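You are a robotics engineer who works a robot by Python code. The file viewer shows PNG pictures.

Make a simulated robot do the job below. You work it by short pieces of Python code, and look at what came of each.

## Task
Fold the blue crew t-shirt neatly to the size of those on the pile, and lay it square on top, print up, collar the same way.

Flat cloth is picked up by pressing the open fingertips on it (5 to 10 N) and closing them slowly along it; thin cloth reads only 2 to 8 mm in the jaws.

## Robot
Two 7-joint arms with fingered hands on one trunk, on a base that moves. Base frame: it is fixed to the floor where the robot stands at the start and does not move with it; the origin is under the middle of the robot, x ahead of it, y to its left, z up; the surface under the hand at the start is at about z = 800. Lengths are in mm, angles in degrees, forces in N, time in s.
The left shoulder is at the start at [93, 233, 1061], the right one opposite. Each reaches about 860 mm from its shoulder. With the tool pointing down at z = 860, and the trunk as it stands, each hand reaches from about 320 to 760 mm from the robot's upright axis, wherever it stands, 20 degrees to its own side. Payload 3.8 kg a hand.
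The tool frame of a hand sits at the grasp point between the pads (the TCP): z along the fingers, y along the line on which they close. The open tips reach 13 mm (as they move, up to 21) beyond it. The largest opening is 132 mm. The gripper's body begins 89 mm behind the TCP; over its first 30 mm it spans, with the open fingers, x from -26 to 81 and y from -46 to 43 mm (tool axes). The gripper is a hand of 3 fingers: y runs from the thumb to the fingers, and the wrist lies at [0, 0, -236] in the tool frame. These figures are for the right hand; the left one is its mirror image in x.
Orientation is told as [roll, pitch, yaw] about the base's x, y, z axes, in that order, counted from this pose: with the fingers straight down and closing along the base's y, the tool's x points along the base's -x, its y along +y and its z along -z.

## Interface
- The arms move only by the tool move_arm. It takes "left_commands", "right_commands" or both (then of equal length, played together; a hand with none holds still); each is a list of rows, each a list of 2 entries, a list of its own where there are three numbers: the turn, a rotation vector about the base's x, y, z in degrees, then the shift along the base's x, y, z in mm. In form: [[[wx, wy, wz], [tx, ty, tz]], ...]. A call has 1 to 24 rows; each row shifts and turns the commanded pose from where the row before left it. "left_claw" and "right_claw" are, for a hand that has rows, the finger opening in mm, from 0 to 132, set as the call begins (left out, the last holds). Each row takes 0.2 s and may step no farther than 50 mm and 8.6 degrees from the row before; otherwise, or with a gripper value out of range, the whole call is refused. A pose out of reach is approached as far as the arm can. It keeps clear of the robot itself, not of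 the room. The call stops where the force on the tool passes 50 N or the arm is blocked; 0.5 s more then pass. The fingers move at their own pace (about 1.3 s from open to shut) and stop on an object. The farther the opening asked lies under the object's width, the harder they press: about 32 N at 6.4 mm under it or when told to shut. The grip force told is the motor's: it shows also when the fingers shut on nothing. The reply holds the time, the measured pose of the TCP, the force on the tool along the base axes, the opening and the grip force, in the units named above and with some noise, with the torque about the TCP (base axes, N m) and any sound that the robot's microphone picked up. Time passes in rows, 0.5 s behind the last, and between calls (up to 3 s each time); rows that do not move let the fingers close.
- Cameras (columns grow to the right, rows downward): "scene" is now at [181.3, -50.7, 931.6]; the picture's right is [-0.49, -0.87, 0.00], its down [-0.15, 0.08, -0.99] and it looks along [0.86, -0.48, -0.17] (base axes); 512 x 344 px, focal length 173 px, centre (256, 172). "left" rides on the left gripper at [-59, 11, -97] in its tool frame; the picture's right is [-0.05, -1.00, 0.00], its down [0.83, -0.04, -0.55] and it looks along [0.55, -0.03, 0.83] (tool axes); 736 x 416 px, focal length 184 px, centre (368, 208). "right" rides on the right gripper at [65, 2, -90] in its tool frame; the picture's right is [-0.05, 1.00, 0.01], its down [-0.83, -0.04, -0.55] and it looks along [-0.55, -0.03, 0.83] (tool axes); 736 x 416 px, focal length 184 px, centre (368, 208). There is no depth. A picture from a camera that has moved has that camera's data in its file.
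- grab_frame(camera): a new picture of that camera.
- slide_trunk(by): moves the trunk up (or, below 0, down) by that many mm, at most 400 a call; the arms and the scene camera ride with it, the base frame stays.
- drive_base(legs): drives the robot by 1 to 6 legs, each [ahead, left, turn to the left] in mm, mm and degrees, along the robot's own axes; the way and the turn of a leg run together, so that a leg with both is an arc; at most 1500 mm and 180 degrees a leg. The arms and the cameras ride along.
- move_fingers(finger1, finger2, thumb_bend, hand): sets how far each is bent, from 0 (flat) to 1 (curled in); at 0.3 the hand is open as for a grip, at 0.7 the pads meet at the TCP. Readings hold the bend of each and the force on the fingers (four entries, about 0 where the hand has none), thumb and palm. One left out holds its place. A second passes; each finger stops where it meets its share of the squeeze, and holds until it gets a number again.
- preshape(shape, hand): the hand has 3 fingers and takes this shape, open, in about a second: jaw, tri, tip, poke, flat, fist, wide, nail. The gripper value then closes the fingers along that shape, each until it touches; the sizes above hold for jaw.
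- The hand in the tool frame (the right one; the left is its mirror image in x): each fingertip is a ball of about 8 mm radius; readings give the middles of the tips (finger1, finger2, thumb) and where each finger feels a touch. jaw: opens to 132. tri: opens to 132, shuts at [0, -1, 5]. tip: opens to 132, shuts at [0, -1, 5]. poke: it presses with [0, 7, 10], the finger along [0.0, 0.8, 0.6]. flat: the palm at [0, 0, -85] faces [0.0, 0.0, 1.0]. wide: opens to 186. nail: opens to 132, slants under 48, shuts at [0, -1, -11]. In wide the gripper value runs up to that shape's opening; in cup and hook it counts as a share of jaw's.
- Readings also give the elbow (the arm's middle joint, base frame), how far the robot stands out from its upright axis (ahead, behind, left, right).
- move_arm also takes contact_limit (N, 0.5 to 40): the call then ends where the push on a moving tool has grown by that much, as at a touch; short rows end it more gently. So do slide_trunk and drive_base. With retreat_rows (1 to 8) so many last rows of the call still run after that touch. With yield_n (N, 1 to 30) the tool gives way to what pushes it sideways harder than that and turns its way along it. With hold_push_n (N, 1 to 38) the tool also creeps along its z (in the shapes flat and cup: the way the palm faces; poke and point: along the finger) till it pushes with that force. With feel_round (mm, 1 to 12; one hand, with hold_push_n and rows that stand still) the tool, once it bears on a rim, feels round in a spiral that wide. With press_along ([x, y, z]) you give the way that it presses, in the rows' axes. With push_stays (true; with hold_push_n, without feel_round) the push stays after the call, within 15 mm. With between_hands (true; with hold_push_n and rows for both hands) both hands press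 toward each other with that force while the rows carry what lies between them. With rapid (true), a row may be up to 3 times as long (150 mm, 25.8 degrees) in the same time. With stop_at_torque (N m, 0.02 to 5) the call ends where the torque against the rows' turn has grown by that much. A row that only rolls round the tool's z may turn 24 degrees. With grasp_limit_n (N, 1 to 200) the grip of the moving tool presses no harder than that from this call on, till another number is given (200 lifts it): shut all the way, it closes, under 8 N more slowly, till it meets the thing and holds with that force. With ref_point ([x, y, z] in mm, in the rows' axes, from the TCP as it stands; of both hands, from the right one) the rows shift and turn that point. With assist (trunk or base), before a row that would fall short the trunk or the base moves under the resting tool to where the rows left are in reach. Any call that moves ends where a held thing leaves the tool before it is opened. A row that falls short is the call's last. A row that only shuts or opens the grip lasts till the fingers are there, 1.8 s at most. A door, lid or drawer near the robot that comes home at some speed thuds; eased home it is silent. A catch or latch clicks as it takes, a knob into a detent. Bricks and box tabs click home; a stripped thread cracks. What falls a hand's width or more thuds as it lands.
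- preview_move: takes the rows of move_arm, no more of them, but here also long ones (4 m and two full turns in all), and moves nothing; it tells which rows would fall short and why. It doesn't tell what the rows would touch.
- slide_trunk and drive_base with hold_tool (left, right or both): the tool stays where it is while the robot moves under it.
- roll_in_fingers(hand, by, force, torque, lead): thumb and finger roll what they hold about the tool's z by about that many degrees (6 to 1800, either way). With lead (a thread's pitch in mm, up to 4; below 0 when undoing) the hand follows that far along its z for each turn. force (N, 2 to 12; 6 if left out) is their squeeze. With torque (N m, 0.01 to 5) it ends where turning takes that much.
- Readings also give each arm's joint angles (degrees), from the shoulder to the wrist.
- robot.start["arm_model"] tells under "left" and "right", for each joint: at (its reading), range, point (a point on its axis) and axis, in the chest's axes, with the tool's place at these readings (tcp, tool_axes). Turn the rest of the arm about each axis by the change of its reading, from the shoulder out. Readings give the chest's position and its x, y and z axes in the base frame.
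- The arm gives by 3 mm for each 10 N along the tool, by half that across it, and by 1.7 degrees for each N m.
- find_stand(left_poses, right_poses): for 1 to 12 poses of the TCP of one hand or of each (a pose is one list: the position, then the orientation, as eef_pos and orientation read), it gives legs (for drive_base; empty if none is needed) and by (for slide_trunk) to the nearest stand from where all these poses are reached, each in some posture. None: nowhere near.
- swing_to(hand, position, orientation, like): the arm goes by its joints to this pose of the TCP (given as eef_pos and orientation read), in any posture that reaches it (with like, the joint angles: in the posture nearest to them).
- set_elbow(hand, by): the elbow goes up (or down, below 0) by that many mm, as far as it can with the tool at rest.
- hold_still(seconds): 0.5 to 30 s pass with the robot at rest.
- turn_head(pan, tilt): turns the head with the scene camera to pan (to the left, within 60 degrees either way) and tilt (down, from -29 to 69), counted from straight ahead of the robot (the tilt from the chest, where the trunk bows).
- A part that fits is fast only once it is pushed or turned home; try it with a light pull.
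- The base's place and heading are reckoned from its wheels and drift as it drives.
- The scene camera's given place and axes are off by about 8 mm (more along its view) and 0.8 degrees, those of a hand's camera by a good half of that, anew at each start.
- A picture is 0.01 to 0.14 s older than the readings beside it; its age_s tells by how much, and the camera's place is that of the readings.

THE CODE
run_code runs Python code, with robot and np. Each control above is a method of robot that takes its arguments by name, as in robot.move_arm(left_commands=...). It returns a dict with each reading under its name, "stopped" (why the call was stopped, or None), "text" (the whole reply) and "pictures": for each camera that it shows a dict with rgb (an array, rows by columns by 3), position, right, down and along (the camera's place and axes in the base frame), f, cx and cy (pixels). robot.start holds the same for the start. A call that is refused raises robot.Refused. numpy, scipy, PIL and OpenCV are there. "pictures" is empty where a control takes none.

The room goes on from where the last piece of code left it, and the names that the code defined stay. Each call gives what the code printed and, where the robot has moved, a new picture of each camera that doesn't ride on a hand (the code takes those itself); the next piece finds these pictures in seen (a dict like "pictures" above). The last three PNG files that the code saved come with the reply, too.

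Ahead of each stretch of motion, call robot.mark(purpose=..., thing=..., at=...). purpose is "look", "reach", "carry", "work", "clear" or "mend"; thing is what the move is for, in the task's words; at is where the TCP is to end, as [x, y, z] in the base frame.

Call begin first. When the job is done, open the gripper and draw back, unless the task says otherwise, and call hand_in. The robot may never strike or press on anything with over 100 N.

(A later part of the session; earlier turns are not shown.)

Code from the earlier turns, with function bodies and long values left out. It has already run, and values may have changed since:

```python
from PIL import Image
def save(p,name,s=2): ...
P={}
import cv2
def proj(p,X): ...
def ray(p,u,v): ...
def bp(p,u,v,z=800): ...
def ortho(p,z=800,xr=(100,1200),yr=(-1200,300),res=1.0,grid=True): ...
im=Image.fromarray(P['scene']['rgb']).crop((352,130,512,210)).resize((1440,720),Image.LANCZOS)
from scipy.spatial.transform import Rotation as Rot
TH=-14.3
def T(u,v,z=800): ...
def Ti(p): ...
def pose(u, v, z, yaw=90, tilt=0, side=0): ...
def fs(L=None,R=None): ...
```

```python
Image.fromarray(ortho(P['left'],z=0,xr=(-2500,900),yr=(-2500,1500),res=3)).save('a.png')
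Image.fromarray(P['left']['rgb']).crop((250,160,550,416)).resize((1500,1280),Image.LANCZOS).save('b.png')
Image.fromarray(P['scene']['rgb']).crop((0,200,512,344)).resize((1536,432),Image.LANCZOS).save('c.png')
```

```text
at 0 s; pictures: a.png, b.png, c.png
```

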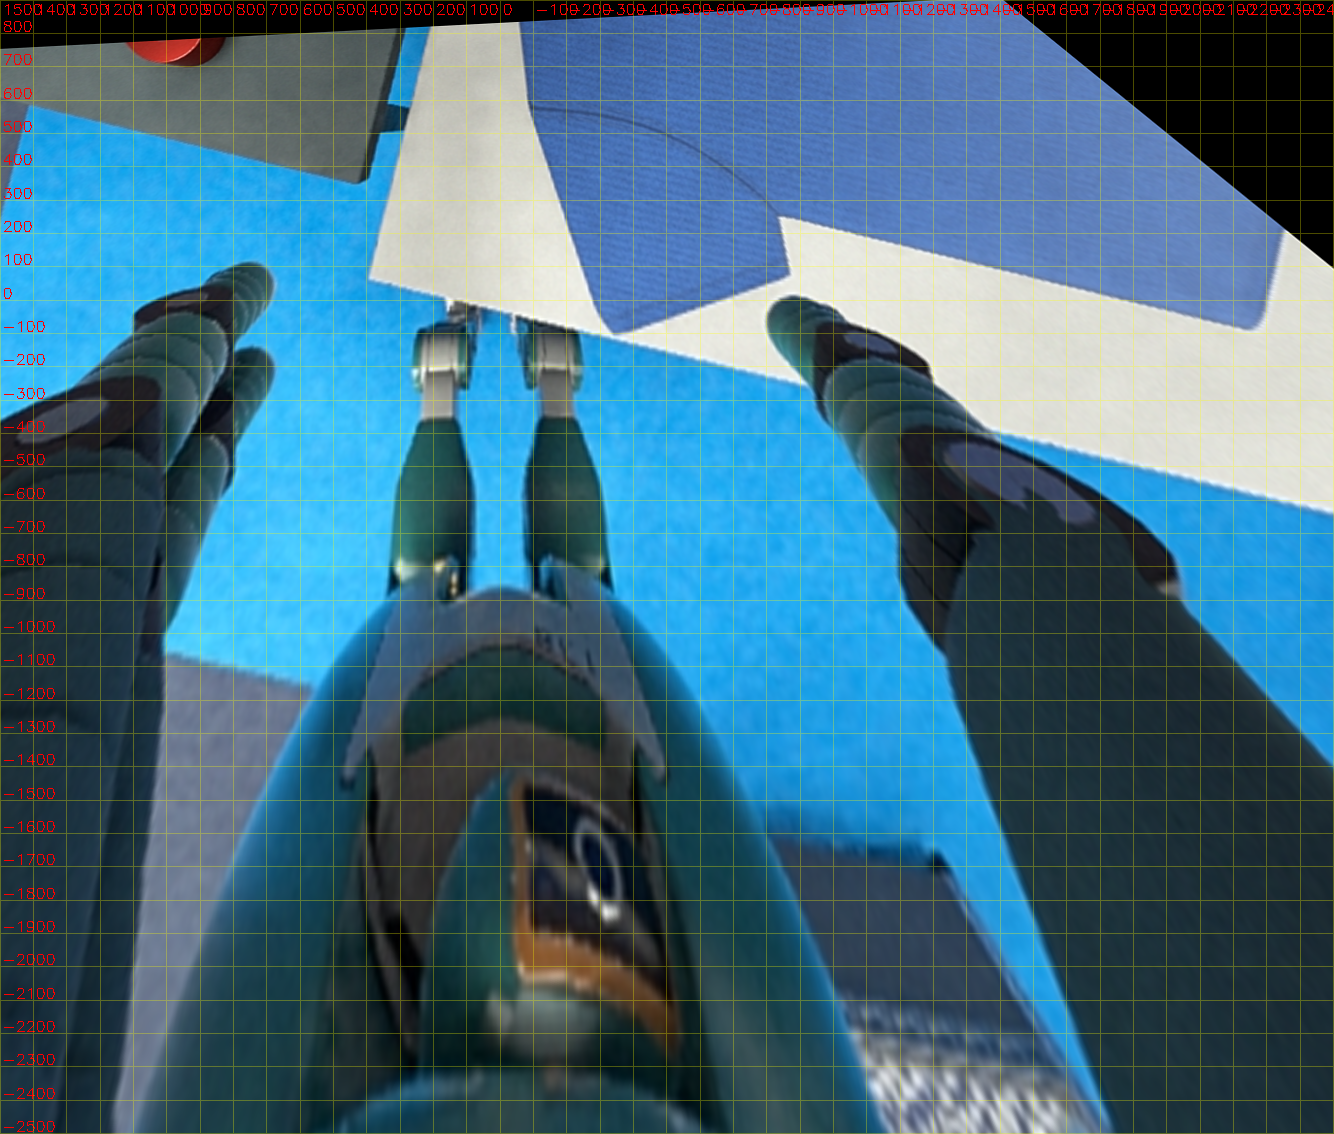

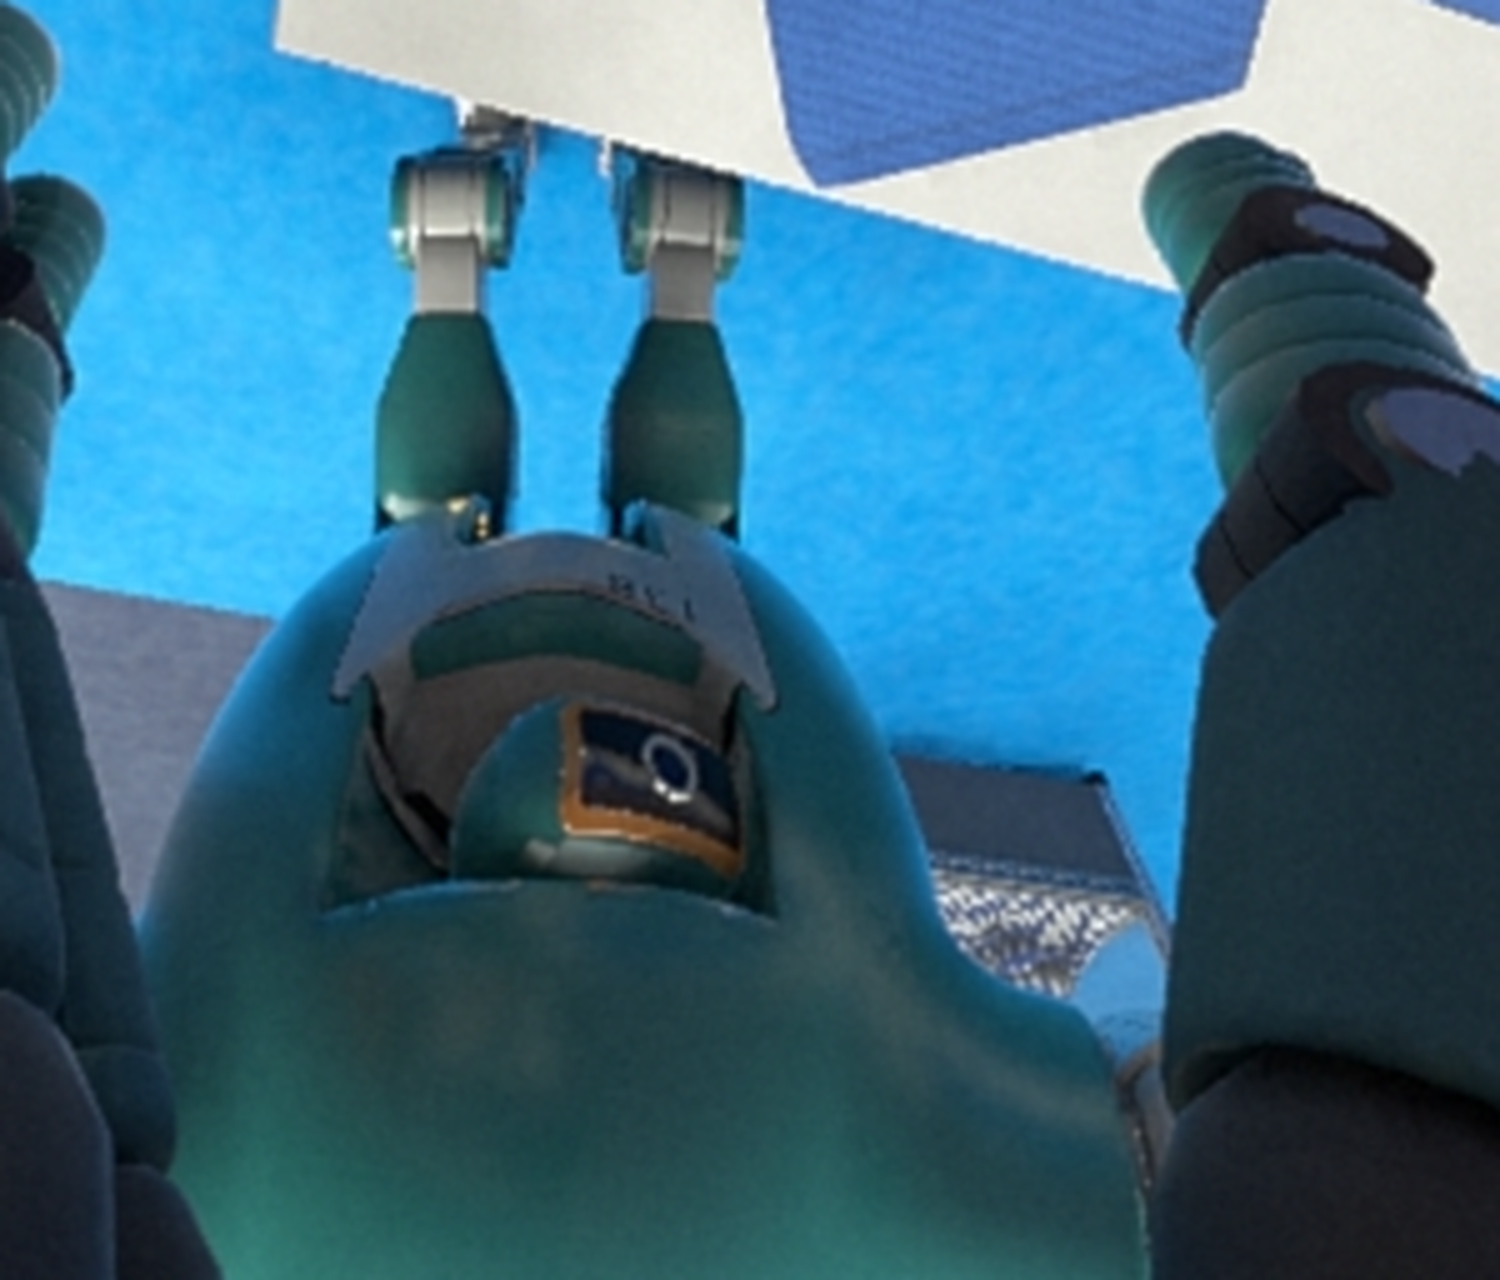

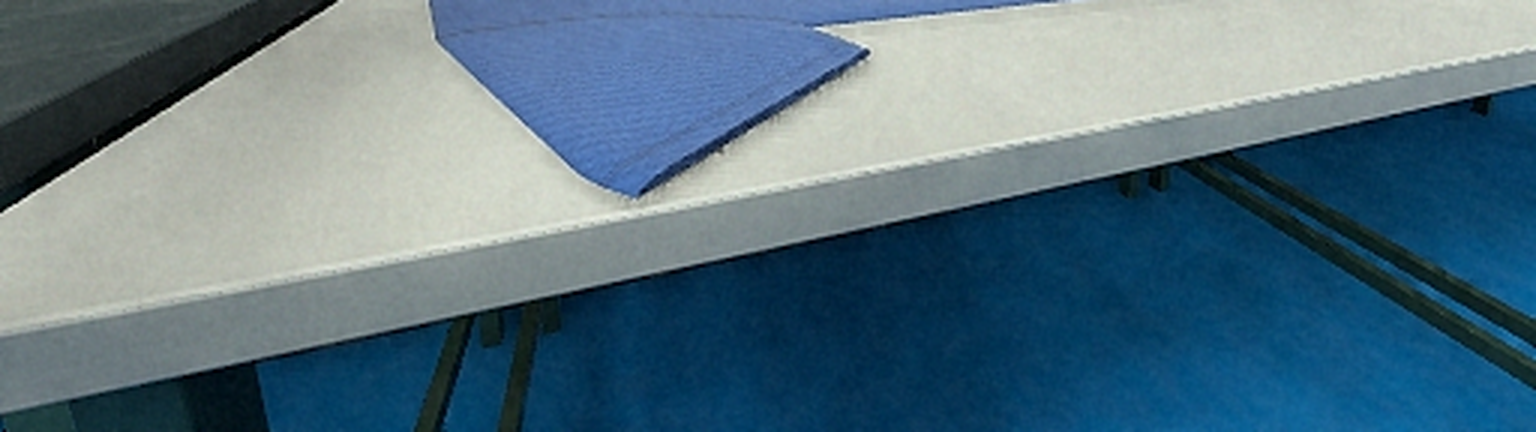

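```python
from scipy.optimize import least_squares
AM=robot.start['arm_model']
R0=np.diag([-1.,1,-1])
def Rori(o): return Rot.from_euler('xyz',o,degrees=True).as_matrix()@R0
def fk(h,q):
    m=AM[h]; R=np.eye(3); t=np.zeros(3); pts=[]
    for i in range(7):
        a=np.array(m['axis'][i]); p=np.array(m['point'][i]); pts.append(R@p+t)
        Ri=Rot.from_rotvec(a/np.linalg.norm(a)*np.radians(q[i]-m['at'][i])).as_matrix()
        t=R@(p-Ri@p)+t; R=R@Ri
    return R@np.array(m['tcp'])+t, R@np.array(m['tool_axes']).T, pts
S0=robot.start
CP=np.array(S0['chest position'])-np.array([2.9,-2.5,0]); CA=np.array(S0['chest axes']).T
p,R,pts=fk('left',AM['left']['at']); print(CA@p+CP, np.round(CA@R,2), [np.round(CA@x+CP) for x in pts])
def Rtool(yaw=90,tilt=0,side=0):
    return (Rot.from_euler('y',-tilt,degrees=True)*Rot.from_euler('x',side,degrees=True)*Rot.from_euler('z',yaw,degrees=True)).as_matrix()@R0
def ik(h,pos,R,q0=None,cp=None,ca=None):
    cp=CP if cp is None else cp; ca=CA if ca is None else ca
    m=AM[h]; lo,hi=np.array(m['range']).T; q0=np.array(m['at'] if q0 is None else q0,float)
    pc=ca.T@(np.array(pos)-cp); Rc=ca.T@R
    def f(q):
        p,Rq,_=fk(h,q); return np.r_[p-pc, 300*Rot.from_matrix(Rq@Rc.T).as_rotvec(),0.01*(q-q0)]
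    s=least_squares(f,np.clip(q0,lo+2.1,hi-2.1),bounds=(lo+2,hi-2)); e=f(s.x)
    return s.x, np.linalg.norm(e[:3]), np.degrees(np.linalg.norm(e[3:6])/300), ca@fk(h,s.x)[2][3]+cp
for x in [220,260,300,400,500,600,650,680,700,720]:
    q,e,a,el=ik('left',[x,235,815],Rtool(90)); print(x,np.round(q),round(e,1),round(a,1),np.round(el))
for x in [300,400,500,600,650,680,700,720]:
    q,e,a,el=ik('right',[x,-235,815],Rtool(90)); print(x,np.round(q),round(e,1),round(a,1),np.round(el))
for uv in [(143,343),(157,306),(172,343),(178,303),(400,254),(511,322)]:
    print(Ti(bp(P['scene'],*uv,0)))
```

```text
[ 475.00211    1.5     1020.81288] [[-1.   -0.01 -0.  ]
 [-0.01  1.    0.  ]
 [ 0.    0.   -1.  ]] [array([  61.,  176., 1039.]), array([  90.,  235., 1061.]), array([ 181.,  255., 1089.]), array([ 395.,  273., 1162.]), array([ 440.,  191., 1198.]), array([4.750e+02, 1.000e+00, 1.257e+03]), array([4.750e+02, 1.000e+00, 1.202e+03])]
220 [ 55.  69. -15. 142. -82. 113.  79.] 74.3 11.0 [234. 508. 936.]
260 [ 58.  69. -17. 142. -85. 113.  79.] 49.4 7.4 [244. 503. 938.]
300 [ 60.  68. -18. 142. -89. 113.  79.] 24.6 3.7 [249. 500. 938.]
400 [105.  86. -75. 131. -87.  81.  70.] 0.0 0.0 [ 272.  502. 1096.]
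500 [105.  76. -74. 109. -86.  84.  57.] 0.0 0.0 [ 315.  469. 1079.]
600 [108.  63. -74.  81. -87.  87.  43.] 0.0 0.0 [ 361.  415. 1064.]
650 [110.  55. -75.  63. -87.  88.  33.] 0.0 0.0 [ 385.  373. 1060.]
680 [112.  48. -76.  49. -88.  89.  26.] 0.0 0.0 [ 399.  337. 1057.]
700 [114.  42. -77.  35. -87.  89.  18.] 0.0 0.0 [ 408.  300. 1056.]
720 [117.  30. -84.  11. -81.  88.   6.] 3.9 0.6 [ 415.  236. 1053.]
300 [-63. 124.  89. 142. -87.  75.  76.] 5.6 0.8 [ 214. -507. 1129.]
400 [-14. 145.  32. 124. -65.  49.  57.] 0.0 0.0 [ 249. -416. 1235.]
500 [-43. 145.  64.  99. -70.  66.  48.] 0.0 0.0 [ 294. -422. 1162.]
600 [-63. 145.  90.  85. -80.  74.  40.] 39.4 5.7 [ 303. -434. 1106.]
650 [-63. 145.  90.  81. -79.  70.  36.] 66.5 9.5 [ 303. -434. 1105.]
680 [-64. 145.  90.  79. -79.  68.  34.] 83.6 11.8 [ 303. -434. 1105.]
700 [-64. 145.  90.  77. -79.  67.  33.] 95.3 13.3 [ 303. -434. 1104.]
720 [-64. 145.  90.  76. -79.  66.  32.] 107.3 14.8 [ 303. -434. 1104.]
[968.3359934  335.77134669   0.        ]
[1158.50310642  325.13231547    0.        ]
[932.65718387 203.96424553   0.        ]
[1147.23763612  211.30216602    0.        ]
[ 1.14503950e+03 -1.52509472e+03 -1.13686838e-13]
[  571.93517901 -1497.38195733     0.        ]
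at 0 s; pictures: none, as the robot has not moved
```

```python
ST=dict(robot.start)
def upd(r,show=True):
    ST.update({k:v for k,v in r.items() if k not in('pictures',)})
    if show: brief(r)
    return r
def brief(r):
    print('t',r.get('clock'),'stopped',r.get('stopped'),'base',r.get('robot x, y, heading'))
    for h in('left','right'):
        if h+'_eef_pos' in r:
            print(' ',h,'uvz',np.round(Ti(r[h+'_eef_pos']),1),'ori',r[h+'_orientation'],'F',r[h+'_force'],'w',r[h+'_width'],'g',r[h+'_gripper_force'],'q',np.round(r[h+'_joint angles']).astype(int))
def leg_to(u,v,head):
    x,y,h=ST['robot x, y, heading']; d=T(u,v)[:2]-[x,y]; dth=head-h
    a=np.radians(h+dth/2); k=np.sinc(np.radians(dth/2)/np.pi)
    return [float((np.cos(a)*d[0]+np.sin(a)*d[1])/k),float((-np.sin(a)*d[0]+np.cos(a)*d[1])/k),float(dth)]
leg=leg_to(-92,-272,TH); print(leg, T(-92,-272))
robot.mark(purpose='reach',thing='blue crew t-shirt',at=[float(a) for a in T(428,-40,815)])
r=upd(robot.drive_base(legs=[leg]))
print(r['text'])
def snap(cams=('left','right','scene')):
    return {c:robot.grab_frame(camera=c)['pictures'][c] for c in cams}
def orthoT(p,z=800,ur=(250,1150),vr=(-700,300),res=1.0,grid=100):
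    q=dict(p); Rm=Rot.from_euler('z',-TH,degrees=True).as_matrix()
    for k in('position','right','down','along'): q[k]=Rm@p[k]
    return ortho(q,z,ur,vr,res,grid)
P1=snap()
for c in('left','right'): Image.fromarray(orthoT(P1[c],vr=(-1200,300))).save('o_'+c+'.png')
```

```text
[-128.66200900431375, -256.98070676805656, -14.3] [-156.33317875 -240.84836977  800.        ]
t 3.2 stopped None base [-159.8, -240.2, -14.8]
  left uvz [ 381.7 -276.8 1021. ] ori [0.2, 0.1, -14.2] F [-0.2, 0.4, 0.2] w 131.9 g 0.1 q [132  41 -64  87 -73 107 -10]
  right uvz [ 259.5 -765.  1099.4] ori [0.2, 0.2, -14.8] F [-0.2, -0.4, 0.3] w 131.9 g 0.1 q [ 51 147 -25  91 -39  95  85]
clock: 3.2
left_eef_pos: [301.5, -362.5, 1021.0]
left_orientation: [0.2, 0.1, -14.2]
left_force: [-0.2, 0.4, 0.2]
left_wrist_torque: [-0.07, -0.03, 0.0]
left_width: 131.9
left_gripper_force: 0.1
left_shape: jaw
left_bend: [0.3, 0.3, 0.3]
left_finger forces: [0.0, 0.0, 0.0, 0.0, 0.1, 0.0]
left_fingertips: [[-11.8, 73.9, 5.0], [11.8, 73.4, 4.8], [-0.2, -74.9, 4.3]]
left_joint angles: [132.3, 41.0, -64.0, 86.6, -73.3, 107.2, -10.3]
left_elbow: [293.2, -80.0, 1162.2]
right_eef_pos: [62.5, -805.4, 1099.4]
right_orientation: [0.2, 0.2, -14.8]
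right_force: [-0.2, -0.4, 0.3]
right_wrist_torque: [0.08, -0.03, -0.01]
right_width: 131.9
right_gripper_force: 0.1
right_shape: jaw
right_bend: [0.3, 0.3, 0.3]
right_finger forces: [0.0, 0.0, 0.0, 0.1, 0.1, 0.1]
right_fingertips: [[11.8, 74.3, 5.0], [-11.4, 74.5, 5.8], [0.3, -75.1, 4.0]]
right_joint angles: [50.8, 146.7, -24.7, 90.8, -38.8, 94.6, 84.6]
right_elbow: [-206.8, -686.1, 1290.1]
trunk travel left (down, up): [-350.0, 132.0]
robot x, y, heading: [-159.8, -240.2, -14.8]
stands out: [560.0, 280.0, 340.0, 580.0]
chest position: [-115.5, -252.7, 1049.2]
chest axes: [[0.8458, -0.2208, -0.4857], [0.2527, 0.9676, 0.0002], [0.4699, -0.1229, 0.8741]]
head pan, tilt: [-29.4, 9.8]
at 3 s; pictures: scene, o_left.png, o_right.png
```

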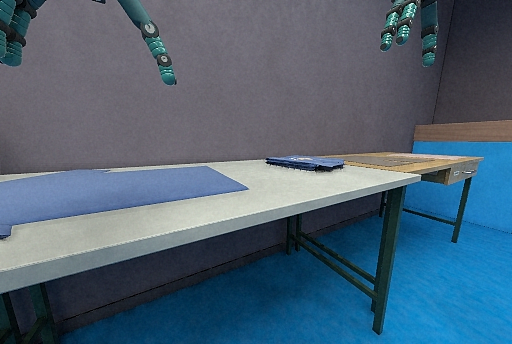

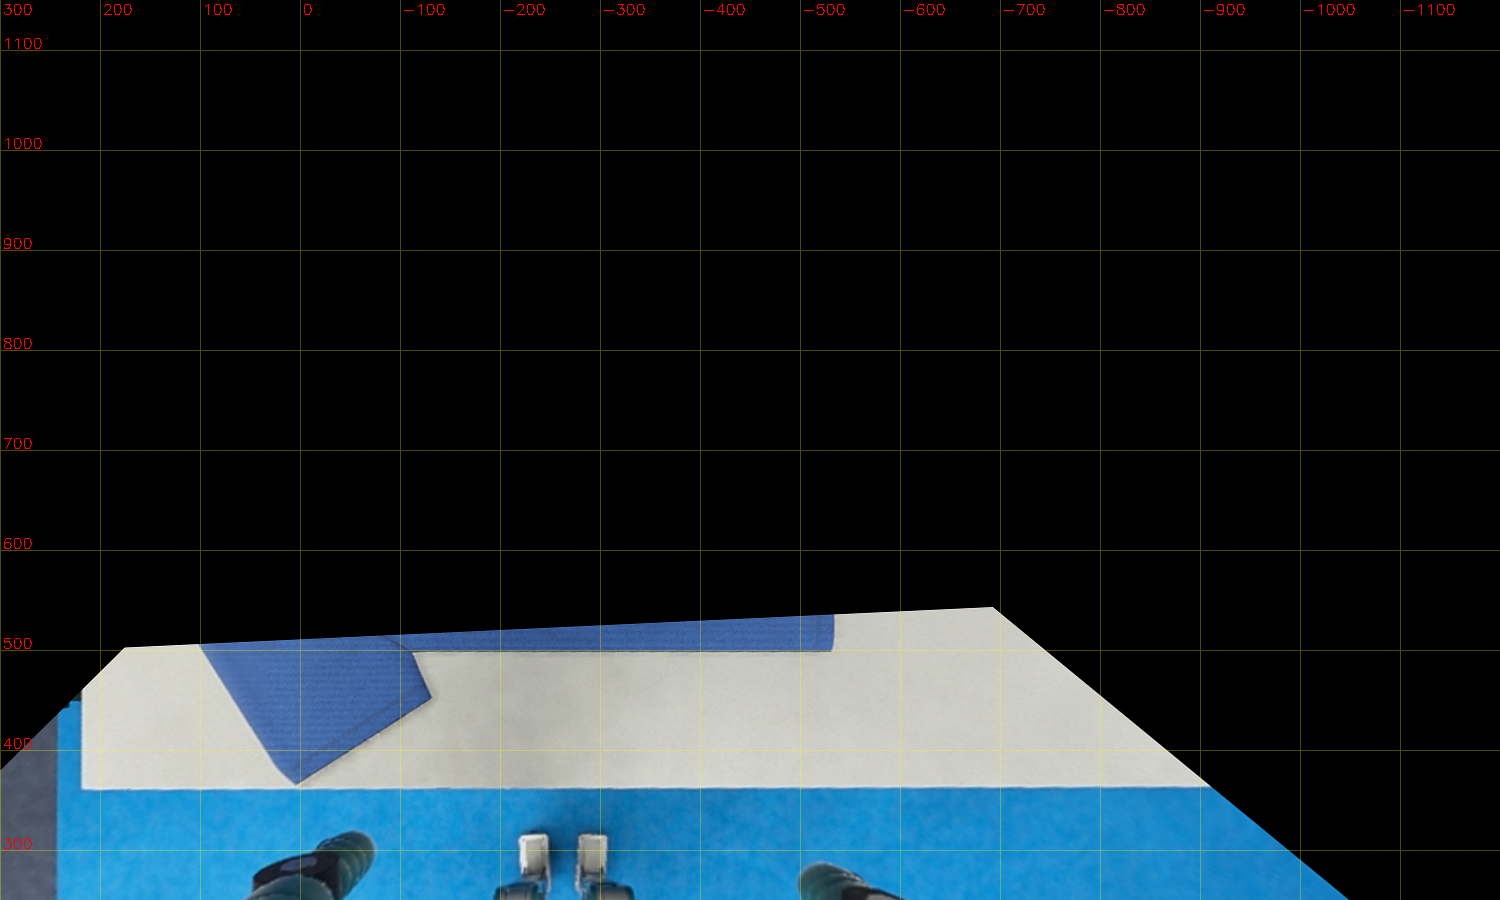

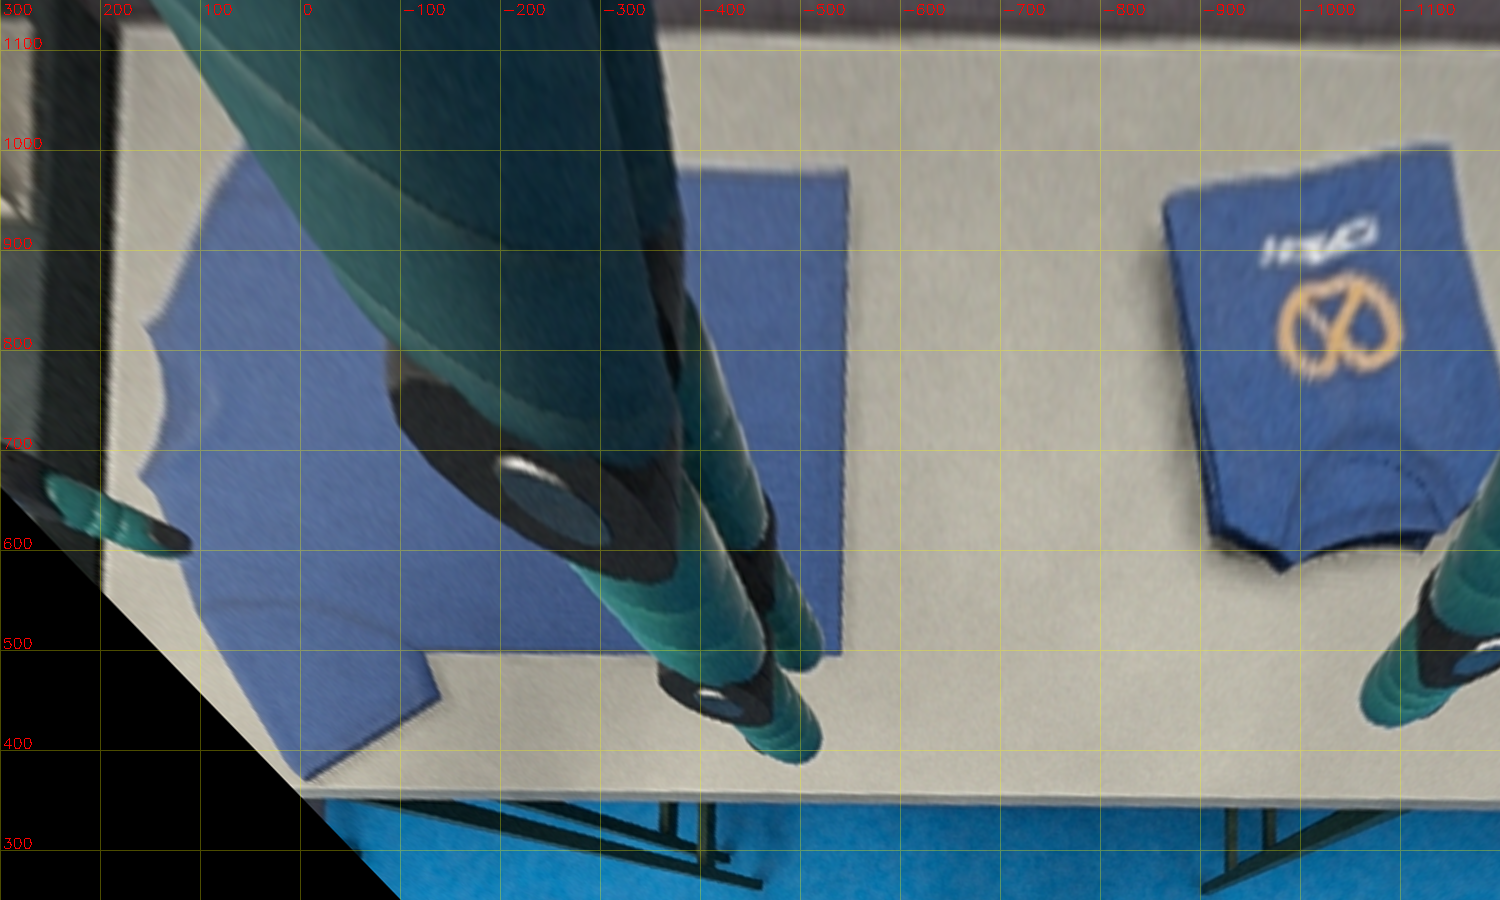

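```python
def crop(p,box,s,name):
    im=Image.fromarray(p['rgb']).crop(box).resize(((box[2]-box[0])*s,(box[3]-box[1])*s),Image.BICUBIC); im.save(name)
for nm,pp in(('a',P),('b',P1)):
    Image.fromarray(orthoT(pp['right'],z=828,ur=(530,1030),vr=(-1250,-780),res=0.5,grid=50)).save(nm+'.png')
crop(P1['scene'],(250,145,360,185),13,'c.png')
```

```text
at 3 s; pictures: a.png, b.png, c.png
```

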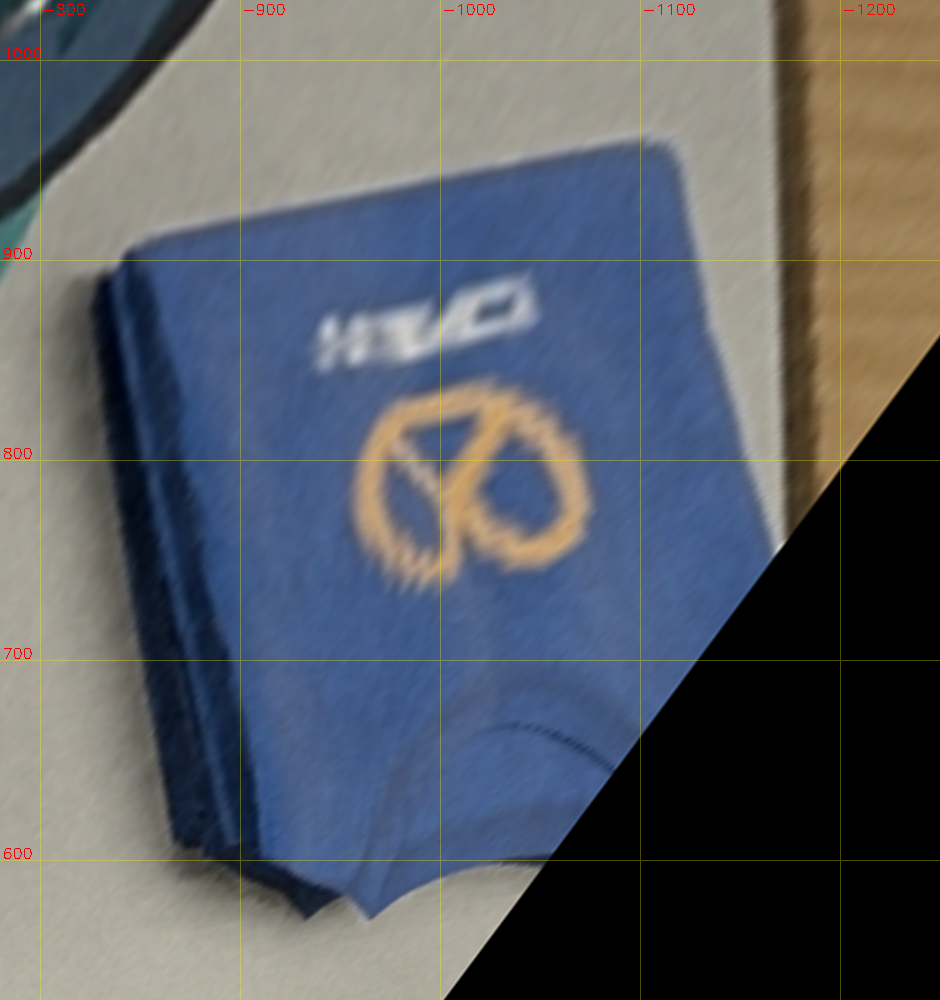

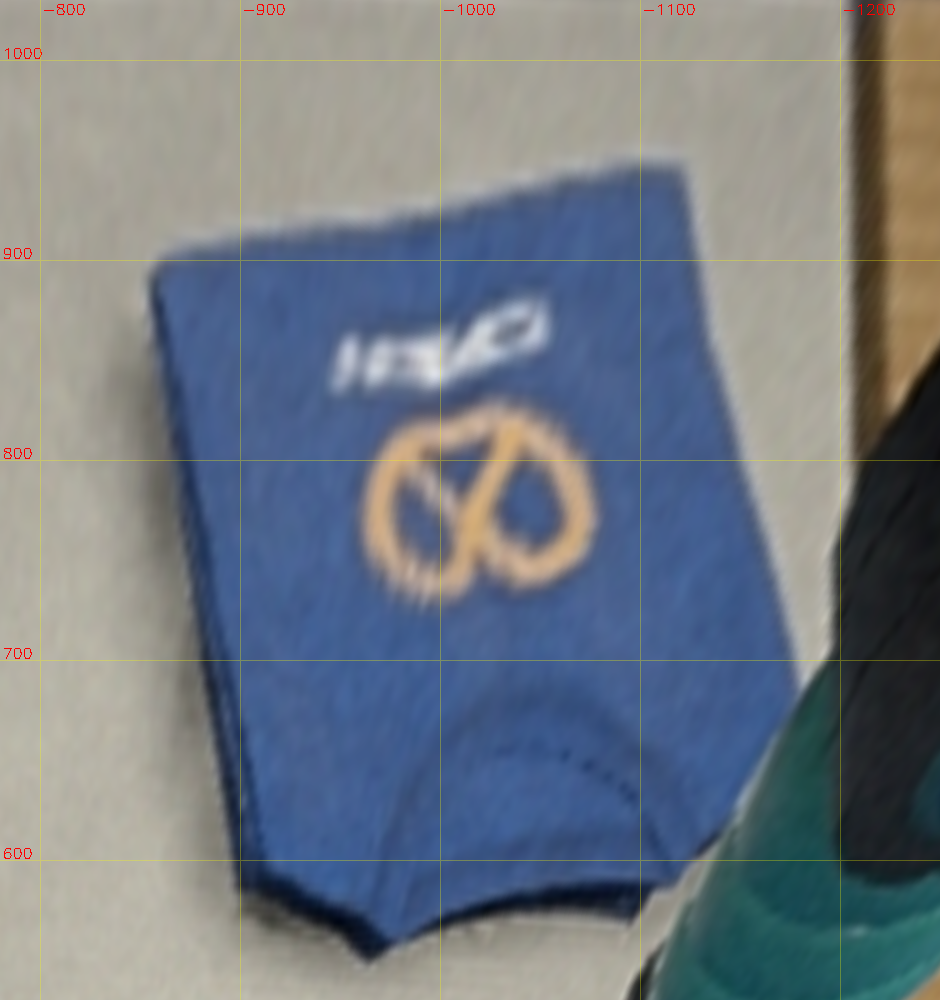

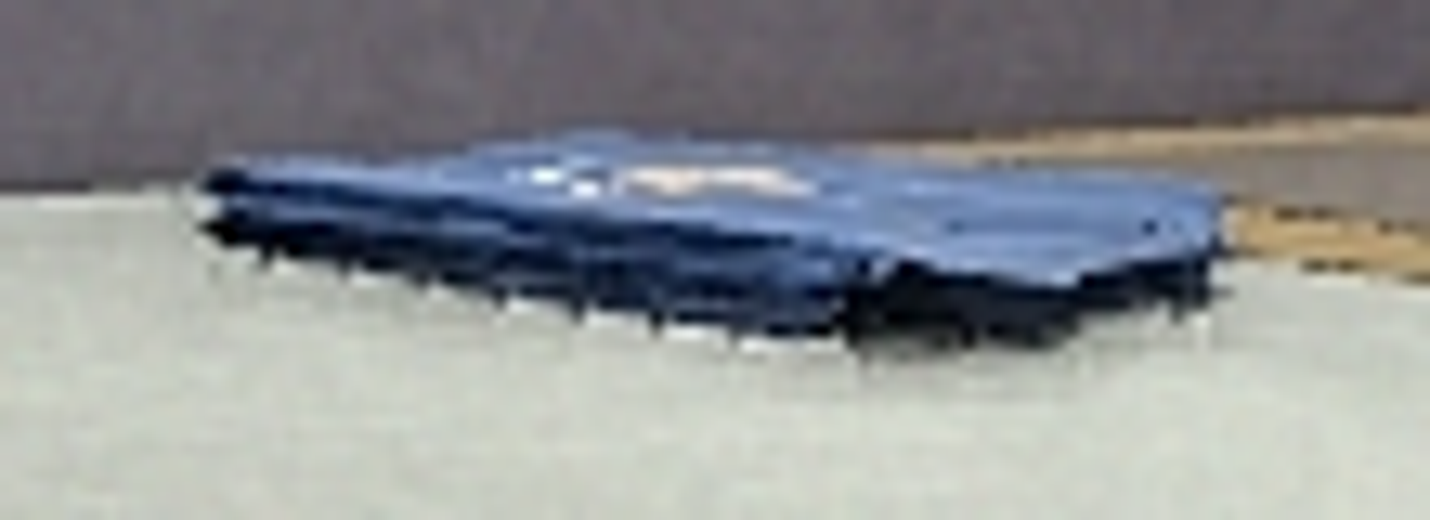

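```python
from scipy.spatial.transform import Slerp
RT=Rot.from_euler('z',TH,degrees=True)
def W(u,v,z,yaw=90,tilt=0,side=0):
    return (T(u,v,z), RT*Rot.from_euler('y',-tilt,degrees=True)*Rot.from_euler('x',side,degrees=True)*Rot.from_euler('z',yaw,degrees=True))
def cur(h): return (np.array(ST[h+'_eef_pos'],float),Rot.from_euler('xyz',ST[h+'_orientation'],degrees=True))
def rows_from(start,poses):
    out=[];p,R=start
    for q,S in poses:
        out.append([[float(a) for a in (S*R.inv()).as_rotvec(degrees=True)],[float(a) for a in q-p]]); p,R=q,S
    return out
def ease(n,k=0.5):
    s=np.arange(1,n+1)/n; return (1-k)*s+k*(0.5-0.5*np.cos(np.pi*s))
def line(a,b,n,k=0.5,lift=0):
    sl=Slerp([0,1],Rot.concatenate([a[1],b[1]]))
    return [(a[0]+(b[0]-a[0])*s+np.array([0,0,lift*np.sin(np.pi*s)]),sl(min(s,1))) for s in ease(n,k)]
def cmds(L=None,R=None):
    kw={}
    if L is not None: kw['left_commands']=rows_from(cur('left'),L)
    if R is not None: kw['right_commands']=rows_from(cur('right'),R)
    return kw
def stat(kw):
    for k,v in kw.items():
        a=np.array(v); print(k,len(v),'max turn',np.linalg.norm(a[:,0],axis=1).max().round(1),'max step',np.linalg.norm(a[:,1],axis=1).max().round(1))
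def prev(kw):
    stat(kw); print(robot.preview_move(**kw)['text'])
kw=cmds(line(cur('left'),W(428,-37,890),14),line(cur('right'),W(533,-507,890),14))
prev(kw)
L=line(cur('left'),W(428,-37,890),14)+[W(428,-37,820),W(243,-37,835),W(420,-37,990),W(595,-37,830)]
Rr=line(cur('right'),W(533,-507,890),14)+[W(533,-507,820),W(348,-507,835),W(420,-507,890),W(490,-507,830)]
prev(cmds(L,Rr))
```

```text
left_commands 14 max turn 8.2 max step 25.3
right_commands 14 max turn 8.3 max step 39.3
right hand would fall short: row 11, 12, 13, 14 (row 11: joint 2 at its end (1 is at the shoulder); short by 19.0 mm and 4.0 degrees; another posture of the arm reaches the last pose; with assist the robot looks for a place from which the rows are in reach)
left fingertips at the last pose, as now bent (base frame): [[337.0, -111.0, 885.0], [331.0, -134.0, 885.0], [478.0, -160.0, 886.0]]
right fingertips at the last pose, as now bent (base frame): [[317.0, -616.0, 885.0], [323.0, -592.0, 885.0], [464.0, -641.0, 886.0]]
left_commands 18 max turn 8.2 max step 237.1
right_commands 18 max turn 8.3 max step 185.6
right hand would fall short: row 11, 12, 13, 14, 15, 16, 18 (row 11: joint 2 at its end (1 is at the shoulder); short by 19.0 mm and 4.0 degrees; another posture of the arm reaches the last pose; with assist the robot looks for a place from which the rows are in reach)
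left fingertips at the last pose, as now bent (base frame): [[499.0, -152.0, 825.0], [493.0, -176.0, 825.0], [640.0, -201.0, 826.0]]
right fingertips at the last pose, as now bent (base frame): [[275.0, -605.0, 825.0], [281.0, -582.0, 825.0], [422.0, -630.0, 826.0]]
at 3 s; pictures: scene
```

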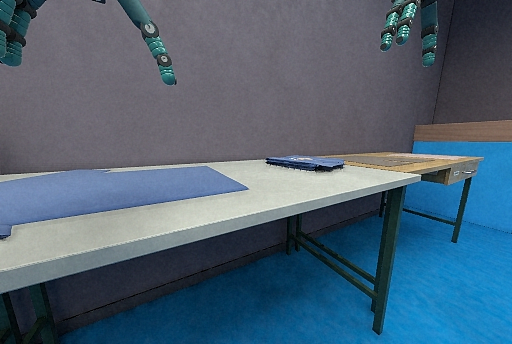

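```python
def fl(x): return [float(a) for a in x]
q,e,a,el=ik('right',[625,-235,950],Rtool(90),q0=[108,63,-74,81,-87,87,43]); print(q,e,a,el)
w=W(525,-510,950)
robot.mark(purpose='reach',thing='blue crew t-shirt, near hem corner and near sleeve',at=fl(T(533,-507,820)))
r=upd(robot.swing_to(hand='right',position=fl(w[0]),orientation=fl(w[1].as_euler('xyz',degrees=True)),like=fl(q)))
P2=snap(('right',))
kw=cmds(line(cur('left'),W(428,-37,865),14),line(cur('right'),W(533,-507,865),14))
stat(kw); pv=robot.preview_move(**kw)['text']; print(pv)
if 'short' not in pv:
    r=upd(robot.move_arm(**kw,left_claw=40,right_claw=40))
    print(r['left_fingertips'],r['right_fingertips'],r['chest position'])
    P3=snap()
    save(P3['left'],'a.png'); save(P3['right'],'b.png'); save(P2['right'],'c.png')
```

```text
[121.40924426  60.0170663  -71.5315762   67.0003771  -82.90228193
 101.70504559  35.38670358] 0.0009035356943216871 0.00016954907444999281 [ 371.08822889 -379.34749763 1122.40504646]
t 6.9 stopped None base [-160.0, -240.4, -14.8]
  left uvz [ 381.7 -276.8 1020.8] ori [0.2, 0.1, -14.2] F [0.1, 0.2, 0.0] w 131.9 g 0.0 q [132  41 -64  87 -73 107 -10]
  right uvz [ 525.5 -510.6  950.1] ori [-0.2, 0.0, 75.7] F [-0.2, 0.1, -0.1] w 131.9 g 0.1 q [123  61 -75  69 -81 100  36]
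left_commands 14 max turn 8.2 max step 26.5
right_commands 14 max turn 0.0 max step 7.8
every row is in reach
left fingertips at the last pose, as now bent (base frame): [[337.0, -111.0, 860.0], [331.0, -134.0, 860.0], [478.0, -160.0, 861.0]]
right fingertips at the last pose, as now bent (base frame): [[316.0, -616.0, 860.0], [322.0, -592.0, 860.0], [463.0, -641.0, 861.0]]
t 10.1 stopped None base [-159.9, -240.3, -14.8]
  left uvz [428.1 -37.  865.5] ori [0.0, 0.1, 75.6] F [0.1, 0.2, -0.1] w 40.1 g 0.2 q [118  77 -82 103 -79  86  53]
  right uvz [ 532.  -506.8  864.6] ori [-0.2, -0.1, 75.7] F [-0.4, 0.1, 0.1] w 40.0 g 0.1 q [115  60 -76  72 -84  92  38]
[[-11.4, 27.3, 4.1], [11.9, 27.0, 4.8], [-0.1, -29.3, 4.4]] [[12.4, 26.4, 5.4], [-12.1, 27.2, 5.0], [0.1, -28.8, 3.8]] [-115.3, -252.5, 1048.5]
at 10 s; pictures: scene, a.png, b.png, c.png
```

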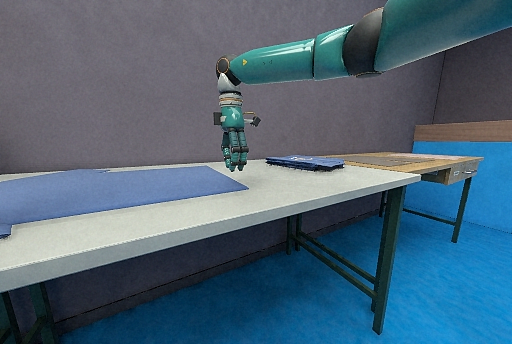

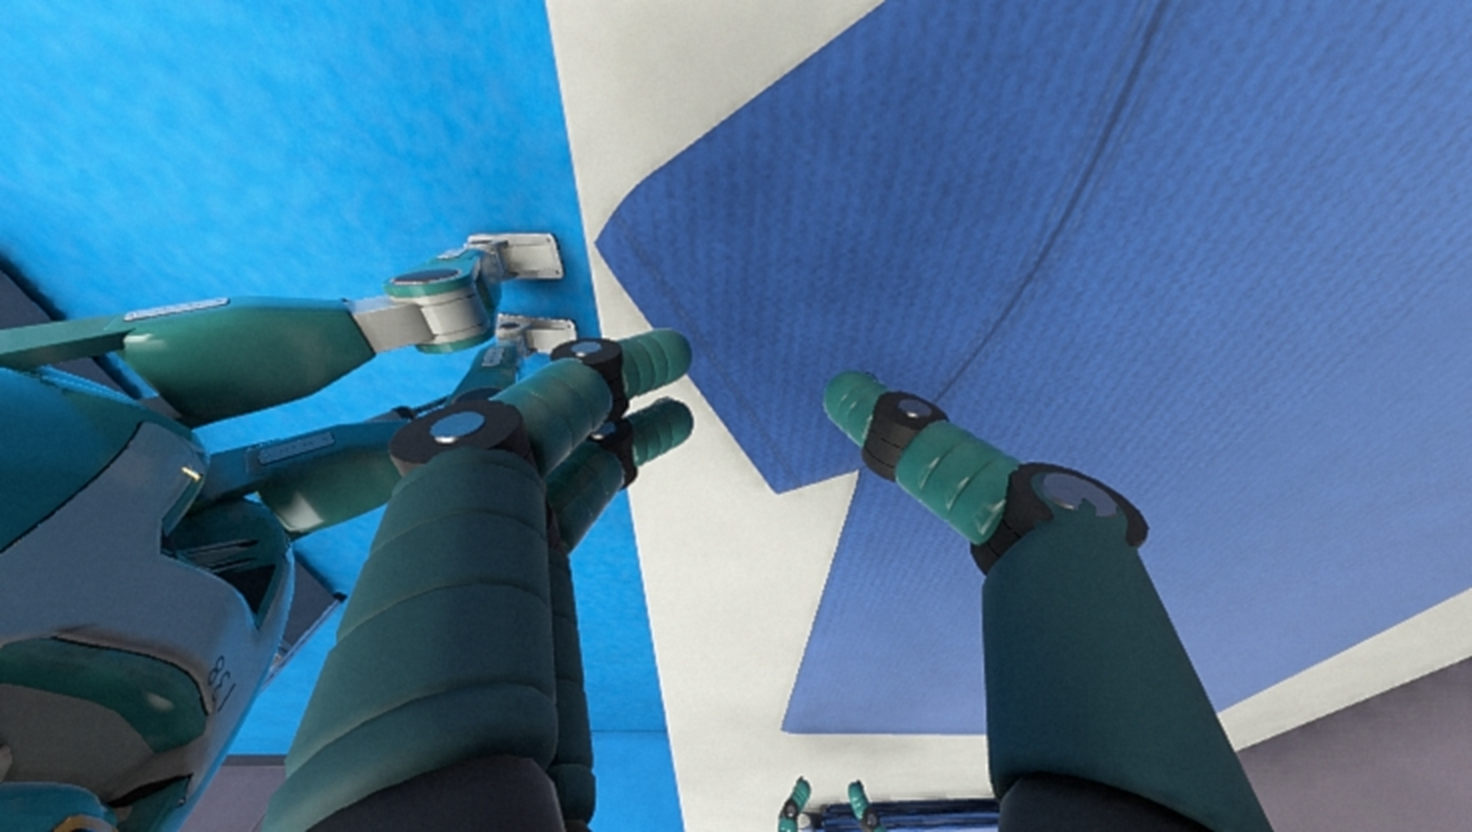

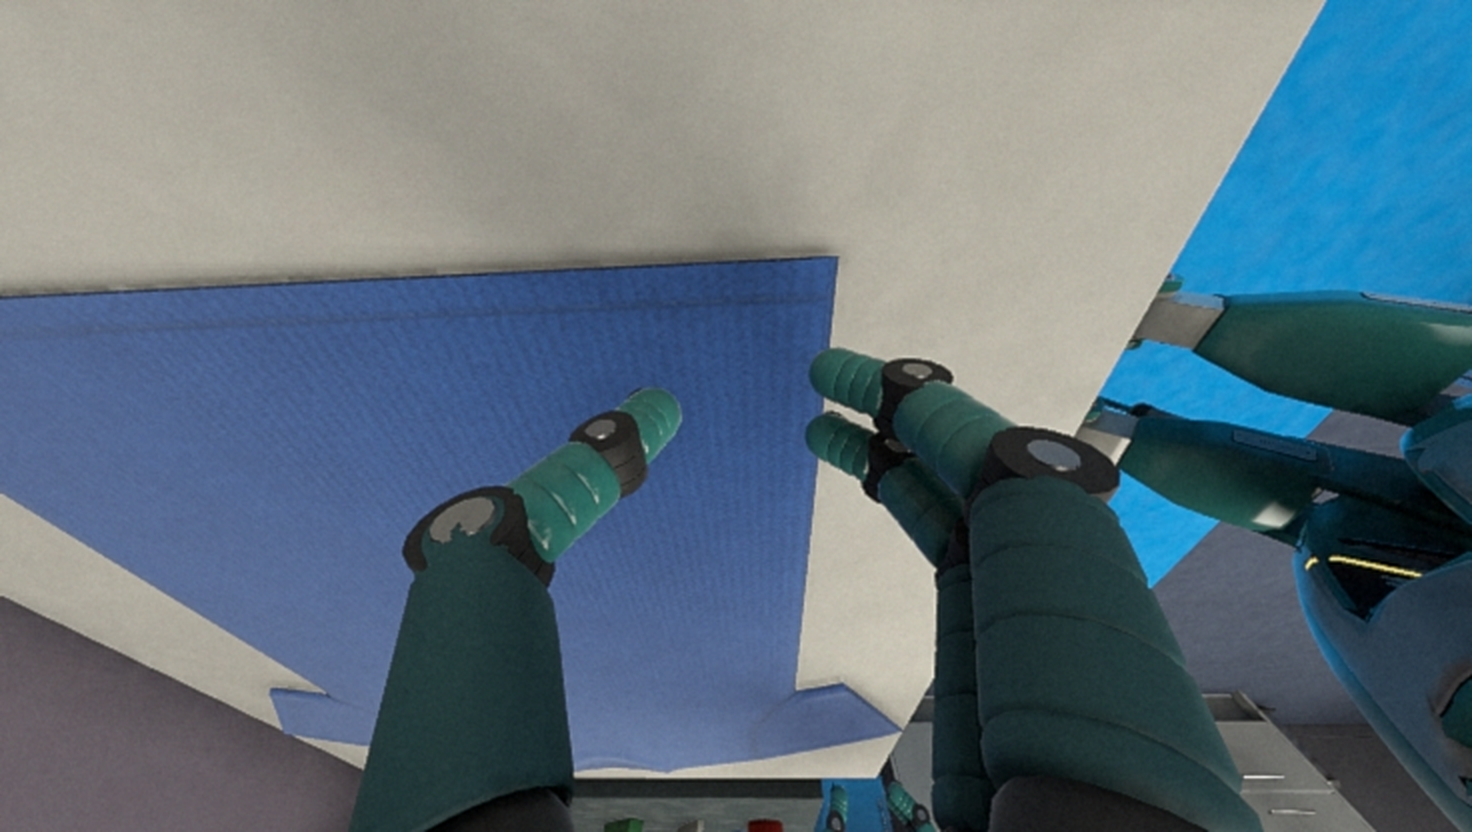

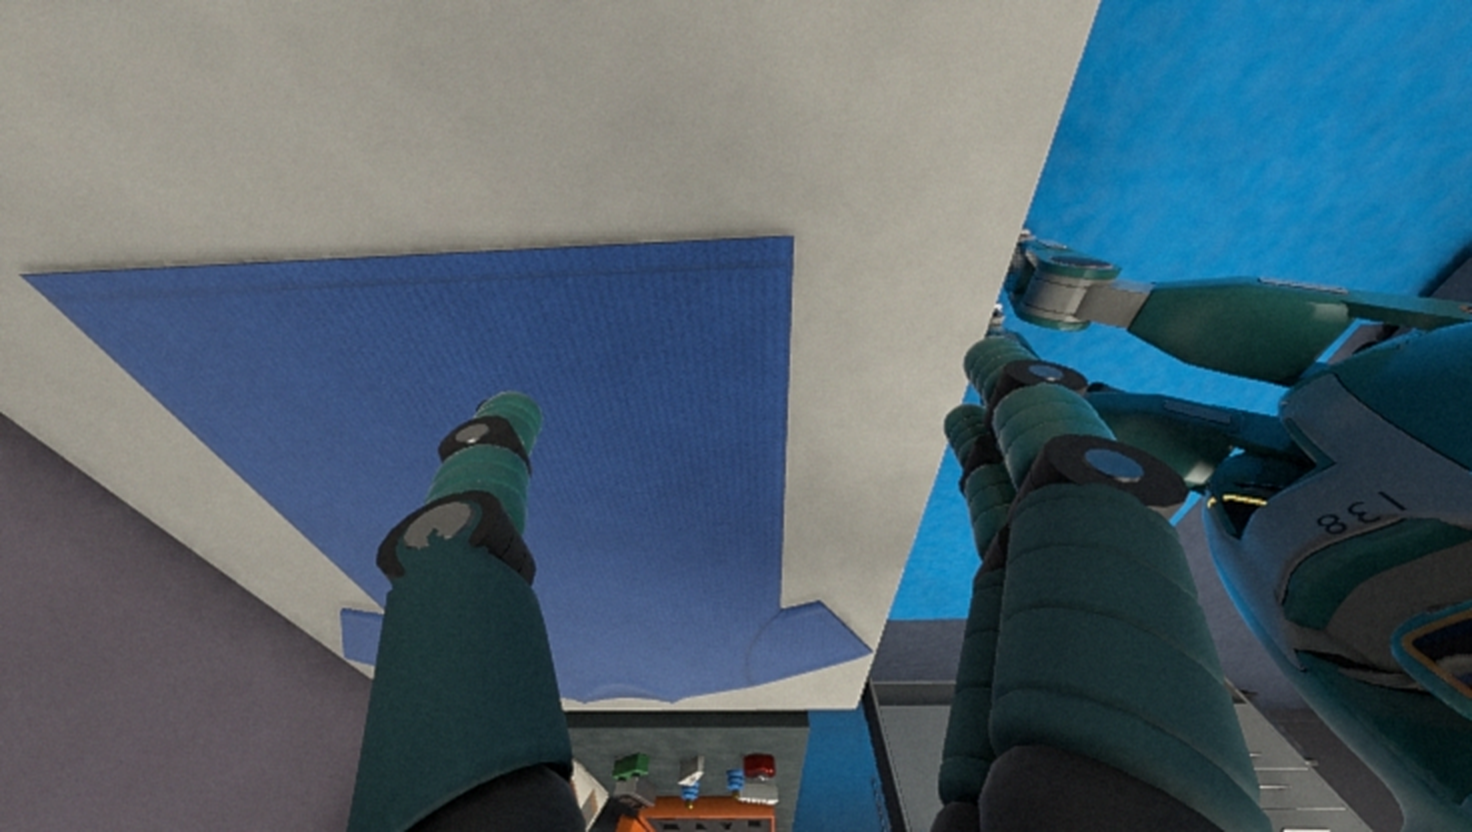

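```python
obs=[]
def add(p,cam,ep,d,s=2):
    for k,(a,b) in d.items(): obs.append((p,cam,ep,k,np.array([a/s,b/s])))
add(P['left'],'left',0,dict(tc=(611,338),cu=(830,393),cl=(997,355),ap=(1012,301),hn=(1353,414),sh=(778,153)))
add(P['right'],'right',0,dict(tc=(1344,260),cu=(1161,220),cl=(980,284),ap=(973,328),hn=(584,250),hf=(593,555),fcl=(806,598),fcu=(856,627),fap=(822,583),sh=(1128,393)))
add(P2['right'],'right',1,dict(hn=(793,236),hf=(20,274),ap=(781,609),cl=(820,600),cu=(872,651),tc=(856,709),fcl=(341,608)))
add(P3['right'],'right',1,dict(hn=(837,257),ap=(796,690),cl=(844,683),cu=(899,731),fcl=(271,688),fap=(328,694),tc=(877,778)))
add(P3['left'],'left',1,dict(cu=(596,242),cl=(779,493),ap=(860,469),hn=(782,732)))
add(P1['left'],'left',1,{k:proj(P1['left'],T(*v))[0] for k,v in dict(tc=(361,218),cu=(366,5),cl=(452,-131),ap=(498,-112),hn=(499,-533)).items()},1)
add(P1['right'],'right',1,{k:proj(P1['right'],T(*v))[0] for k,v in dict(hn=(495,-541),hf=(980,-549),cl=(452,-140),cu=(371,-3),ap=(498,-121)).items()},1)
names=sorted({o[3] for o in obs})
def corr(p,c):
    M=np.stack([p['right'],p['down'],p['along']],1); M2=M@Rot.from_rotvec(c[:3],degrees=True).as_matrix()
    q=dict(p); q['right'],q['down'],q['along']=M2.T; q['position']=p['position']+M@c[3:6]; return q
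X0=np.array([np.mean([bp(o[0],*o[4])[:2] for o in obs if o[3]==n],0) for n in names])
def res(x):
    C={'left':x[:6],'right':x[6:12]}; dr=x[12:15]; z=x[15]; X=x[16:].reshape(-1,2); out=[]
    for p,cam,ep,k,uv in obs:
        Xk=np.r_[X[names.index(k)],z+(0 if k=='tc' else 3)]
        if ep==0: Xk=Rot.from_euler('z',dr[2],degrees=True).apply(Xk)+[dr[0],dr[1],0]
        out+=list((proj(corr(p,C[cam]),Xk)[0]-uv)/0.7)
    return np.r_[out,x[:3]/0.5,x[3:6]/4,x[6:9]/0.5,x[9:12]/4,dr/[5,5,.5],(z-800)/4]
s=least_squares(res,np.r_[np.zeros(15),800,X0.ravel()],loss='soft_l1')
print(np.round(s.x[:16],2), np.sqrt(np.mean(s.fun**2)))
for n,X in zip(names,s.x[16:].reshape(-1,2)): print(n,np.round(Ti(np.r_[X,0])[:2],1))
CAL={'left':s.x[:6].copy(),'right':s.x[6:12].copy(),'scene':np.zeros(6)}
# fingertip check
for h in('left','right'):
    p,R=cur(h); tips=[p+R.as_matrix()@R0@np.array(t) for t in ST[h+'_fingertips']]
    print(h,np.round(proj(P3[h],tips)[0]*2),np.round(proj(corr(P3[h],CAL[h]),tips)[0]*2))
```

```text
[ 6.0000e-02  2.5000e-01  3.8000e-01  3.4300e+00  2.9400e+00  3.1200e+00
 -3.0000e-01  2.1000e-01 -3.4000e-01  1.6300e+00  1.0500e+00 -6.1000e-01
  7.4000e-01 -3.7000e-01  4.8000e-01  7.9965e+02] 0.6439812394652747
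ap [ 493.8 -119.7]
cl [ 448.7 -139. ]
cu [364.7  -5.9]
fap [ 986.6 -128.4]
fcl [1038.5 -143.1]
fcu [1119.8  -11.5]
hf [ 988.1 -537.9]
hn [ 495.3 -537. ]
sh [532.4 108.5]
tc [359.9 205.8]
left [[688. 365.]
 [691. 428.]
 [868. 405.]] [[672. 354.]
 [677. 420.]
 [858. 394.]]
right [[845. 366.]
 [840. 434.]
 [665. 412.]] [[838. 361.]
 [833. 429.]
 [658. 406.]]
at 10 s; pictures: none, as the robot has not moved
```

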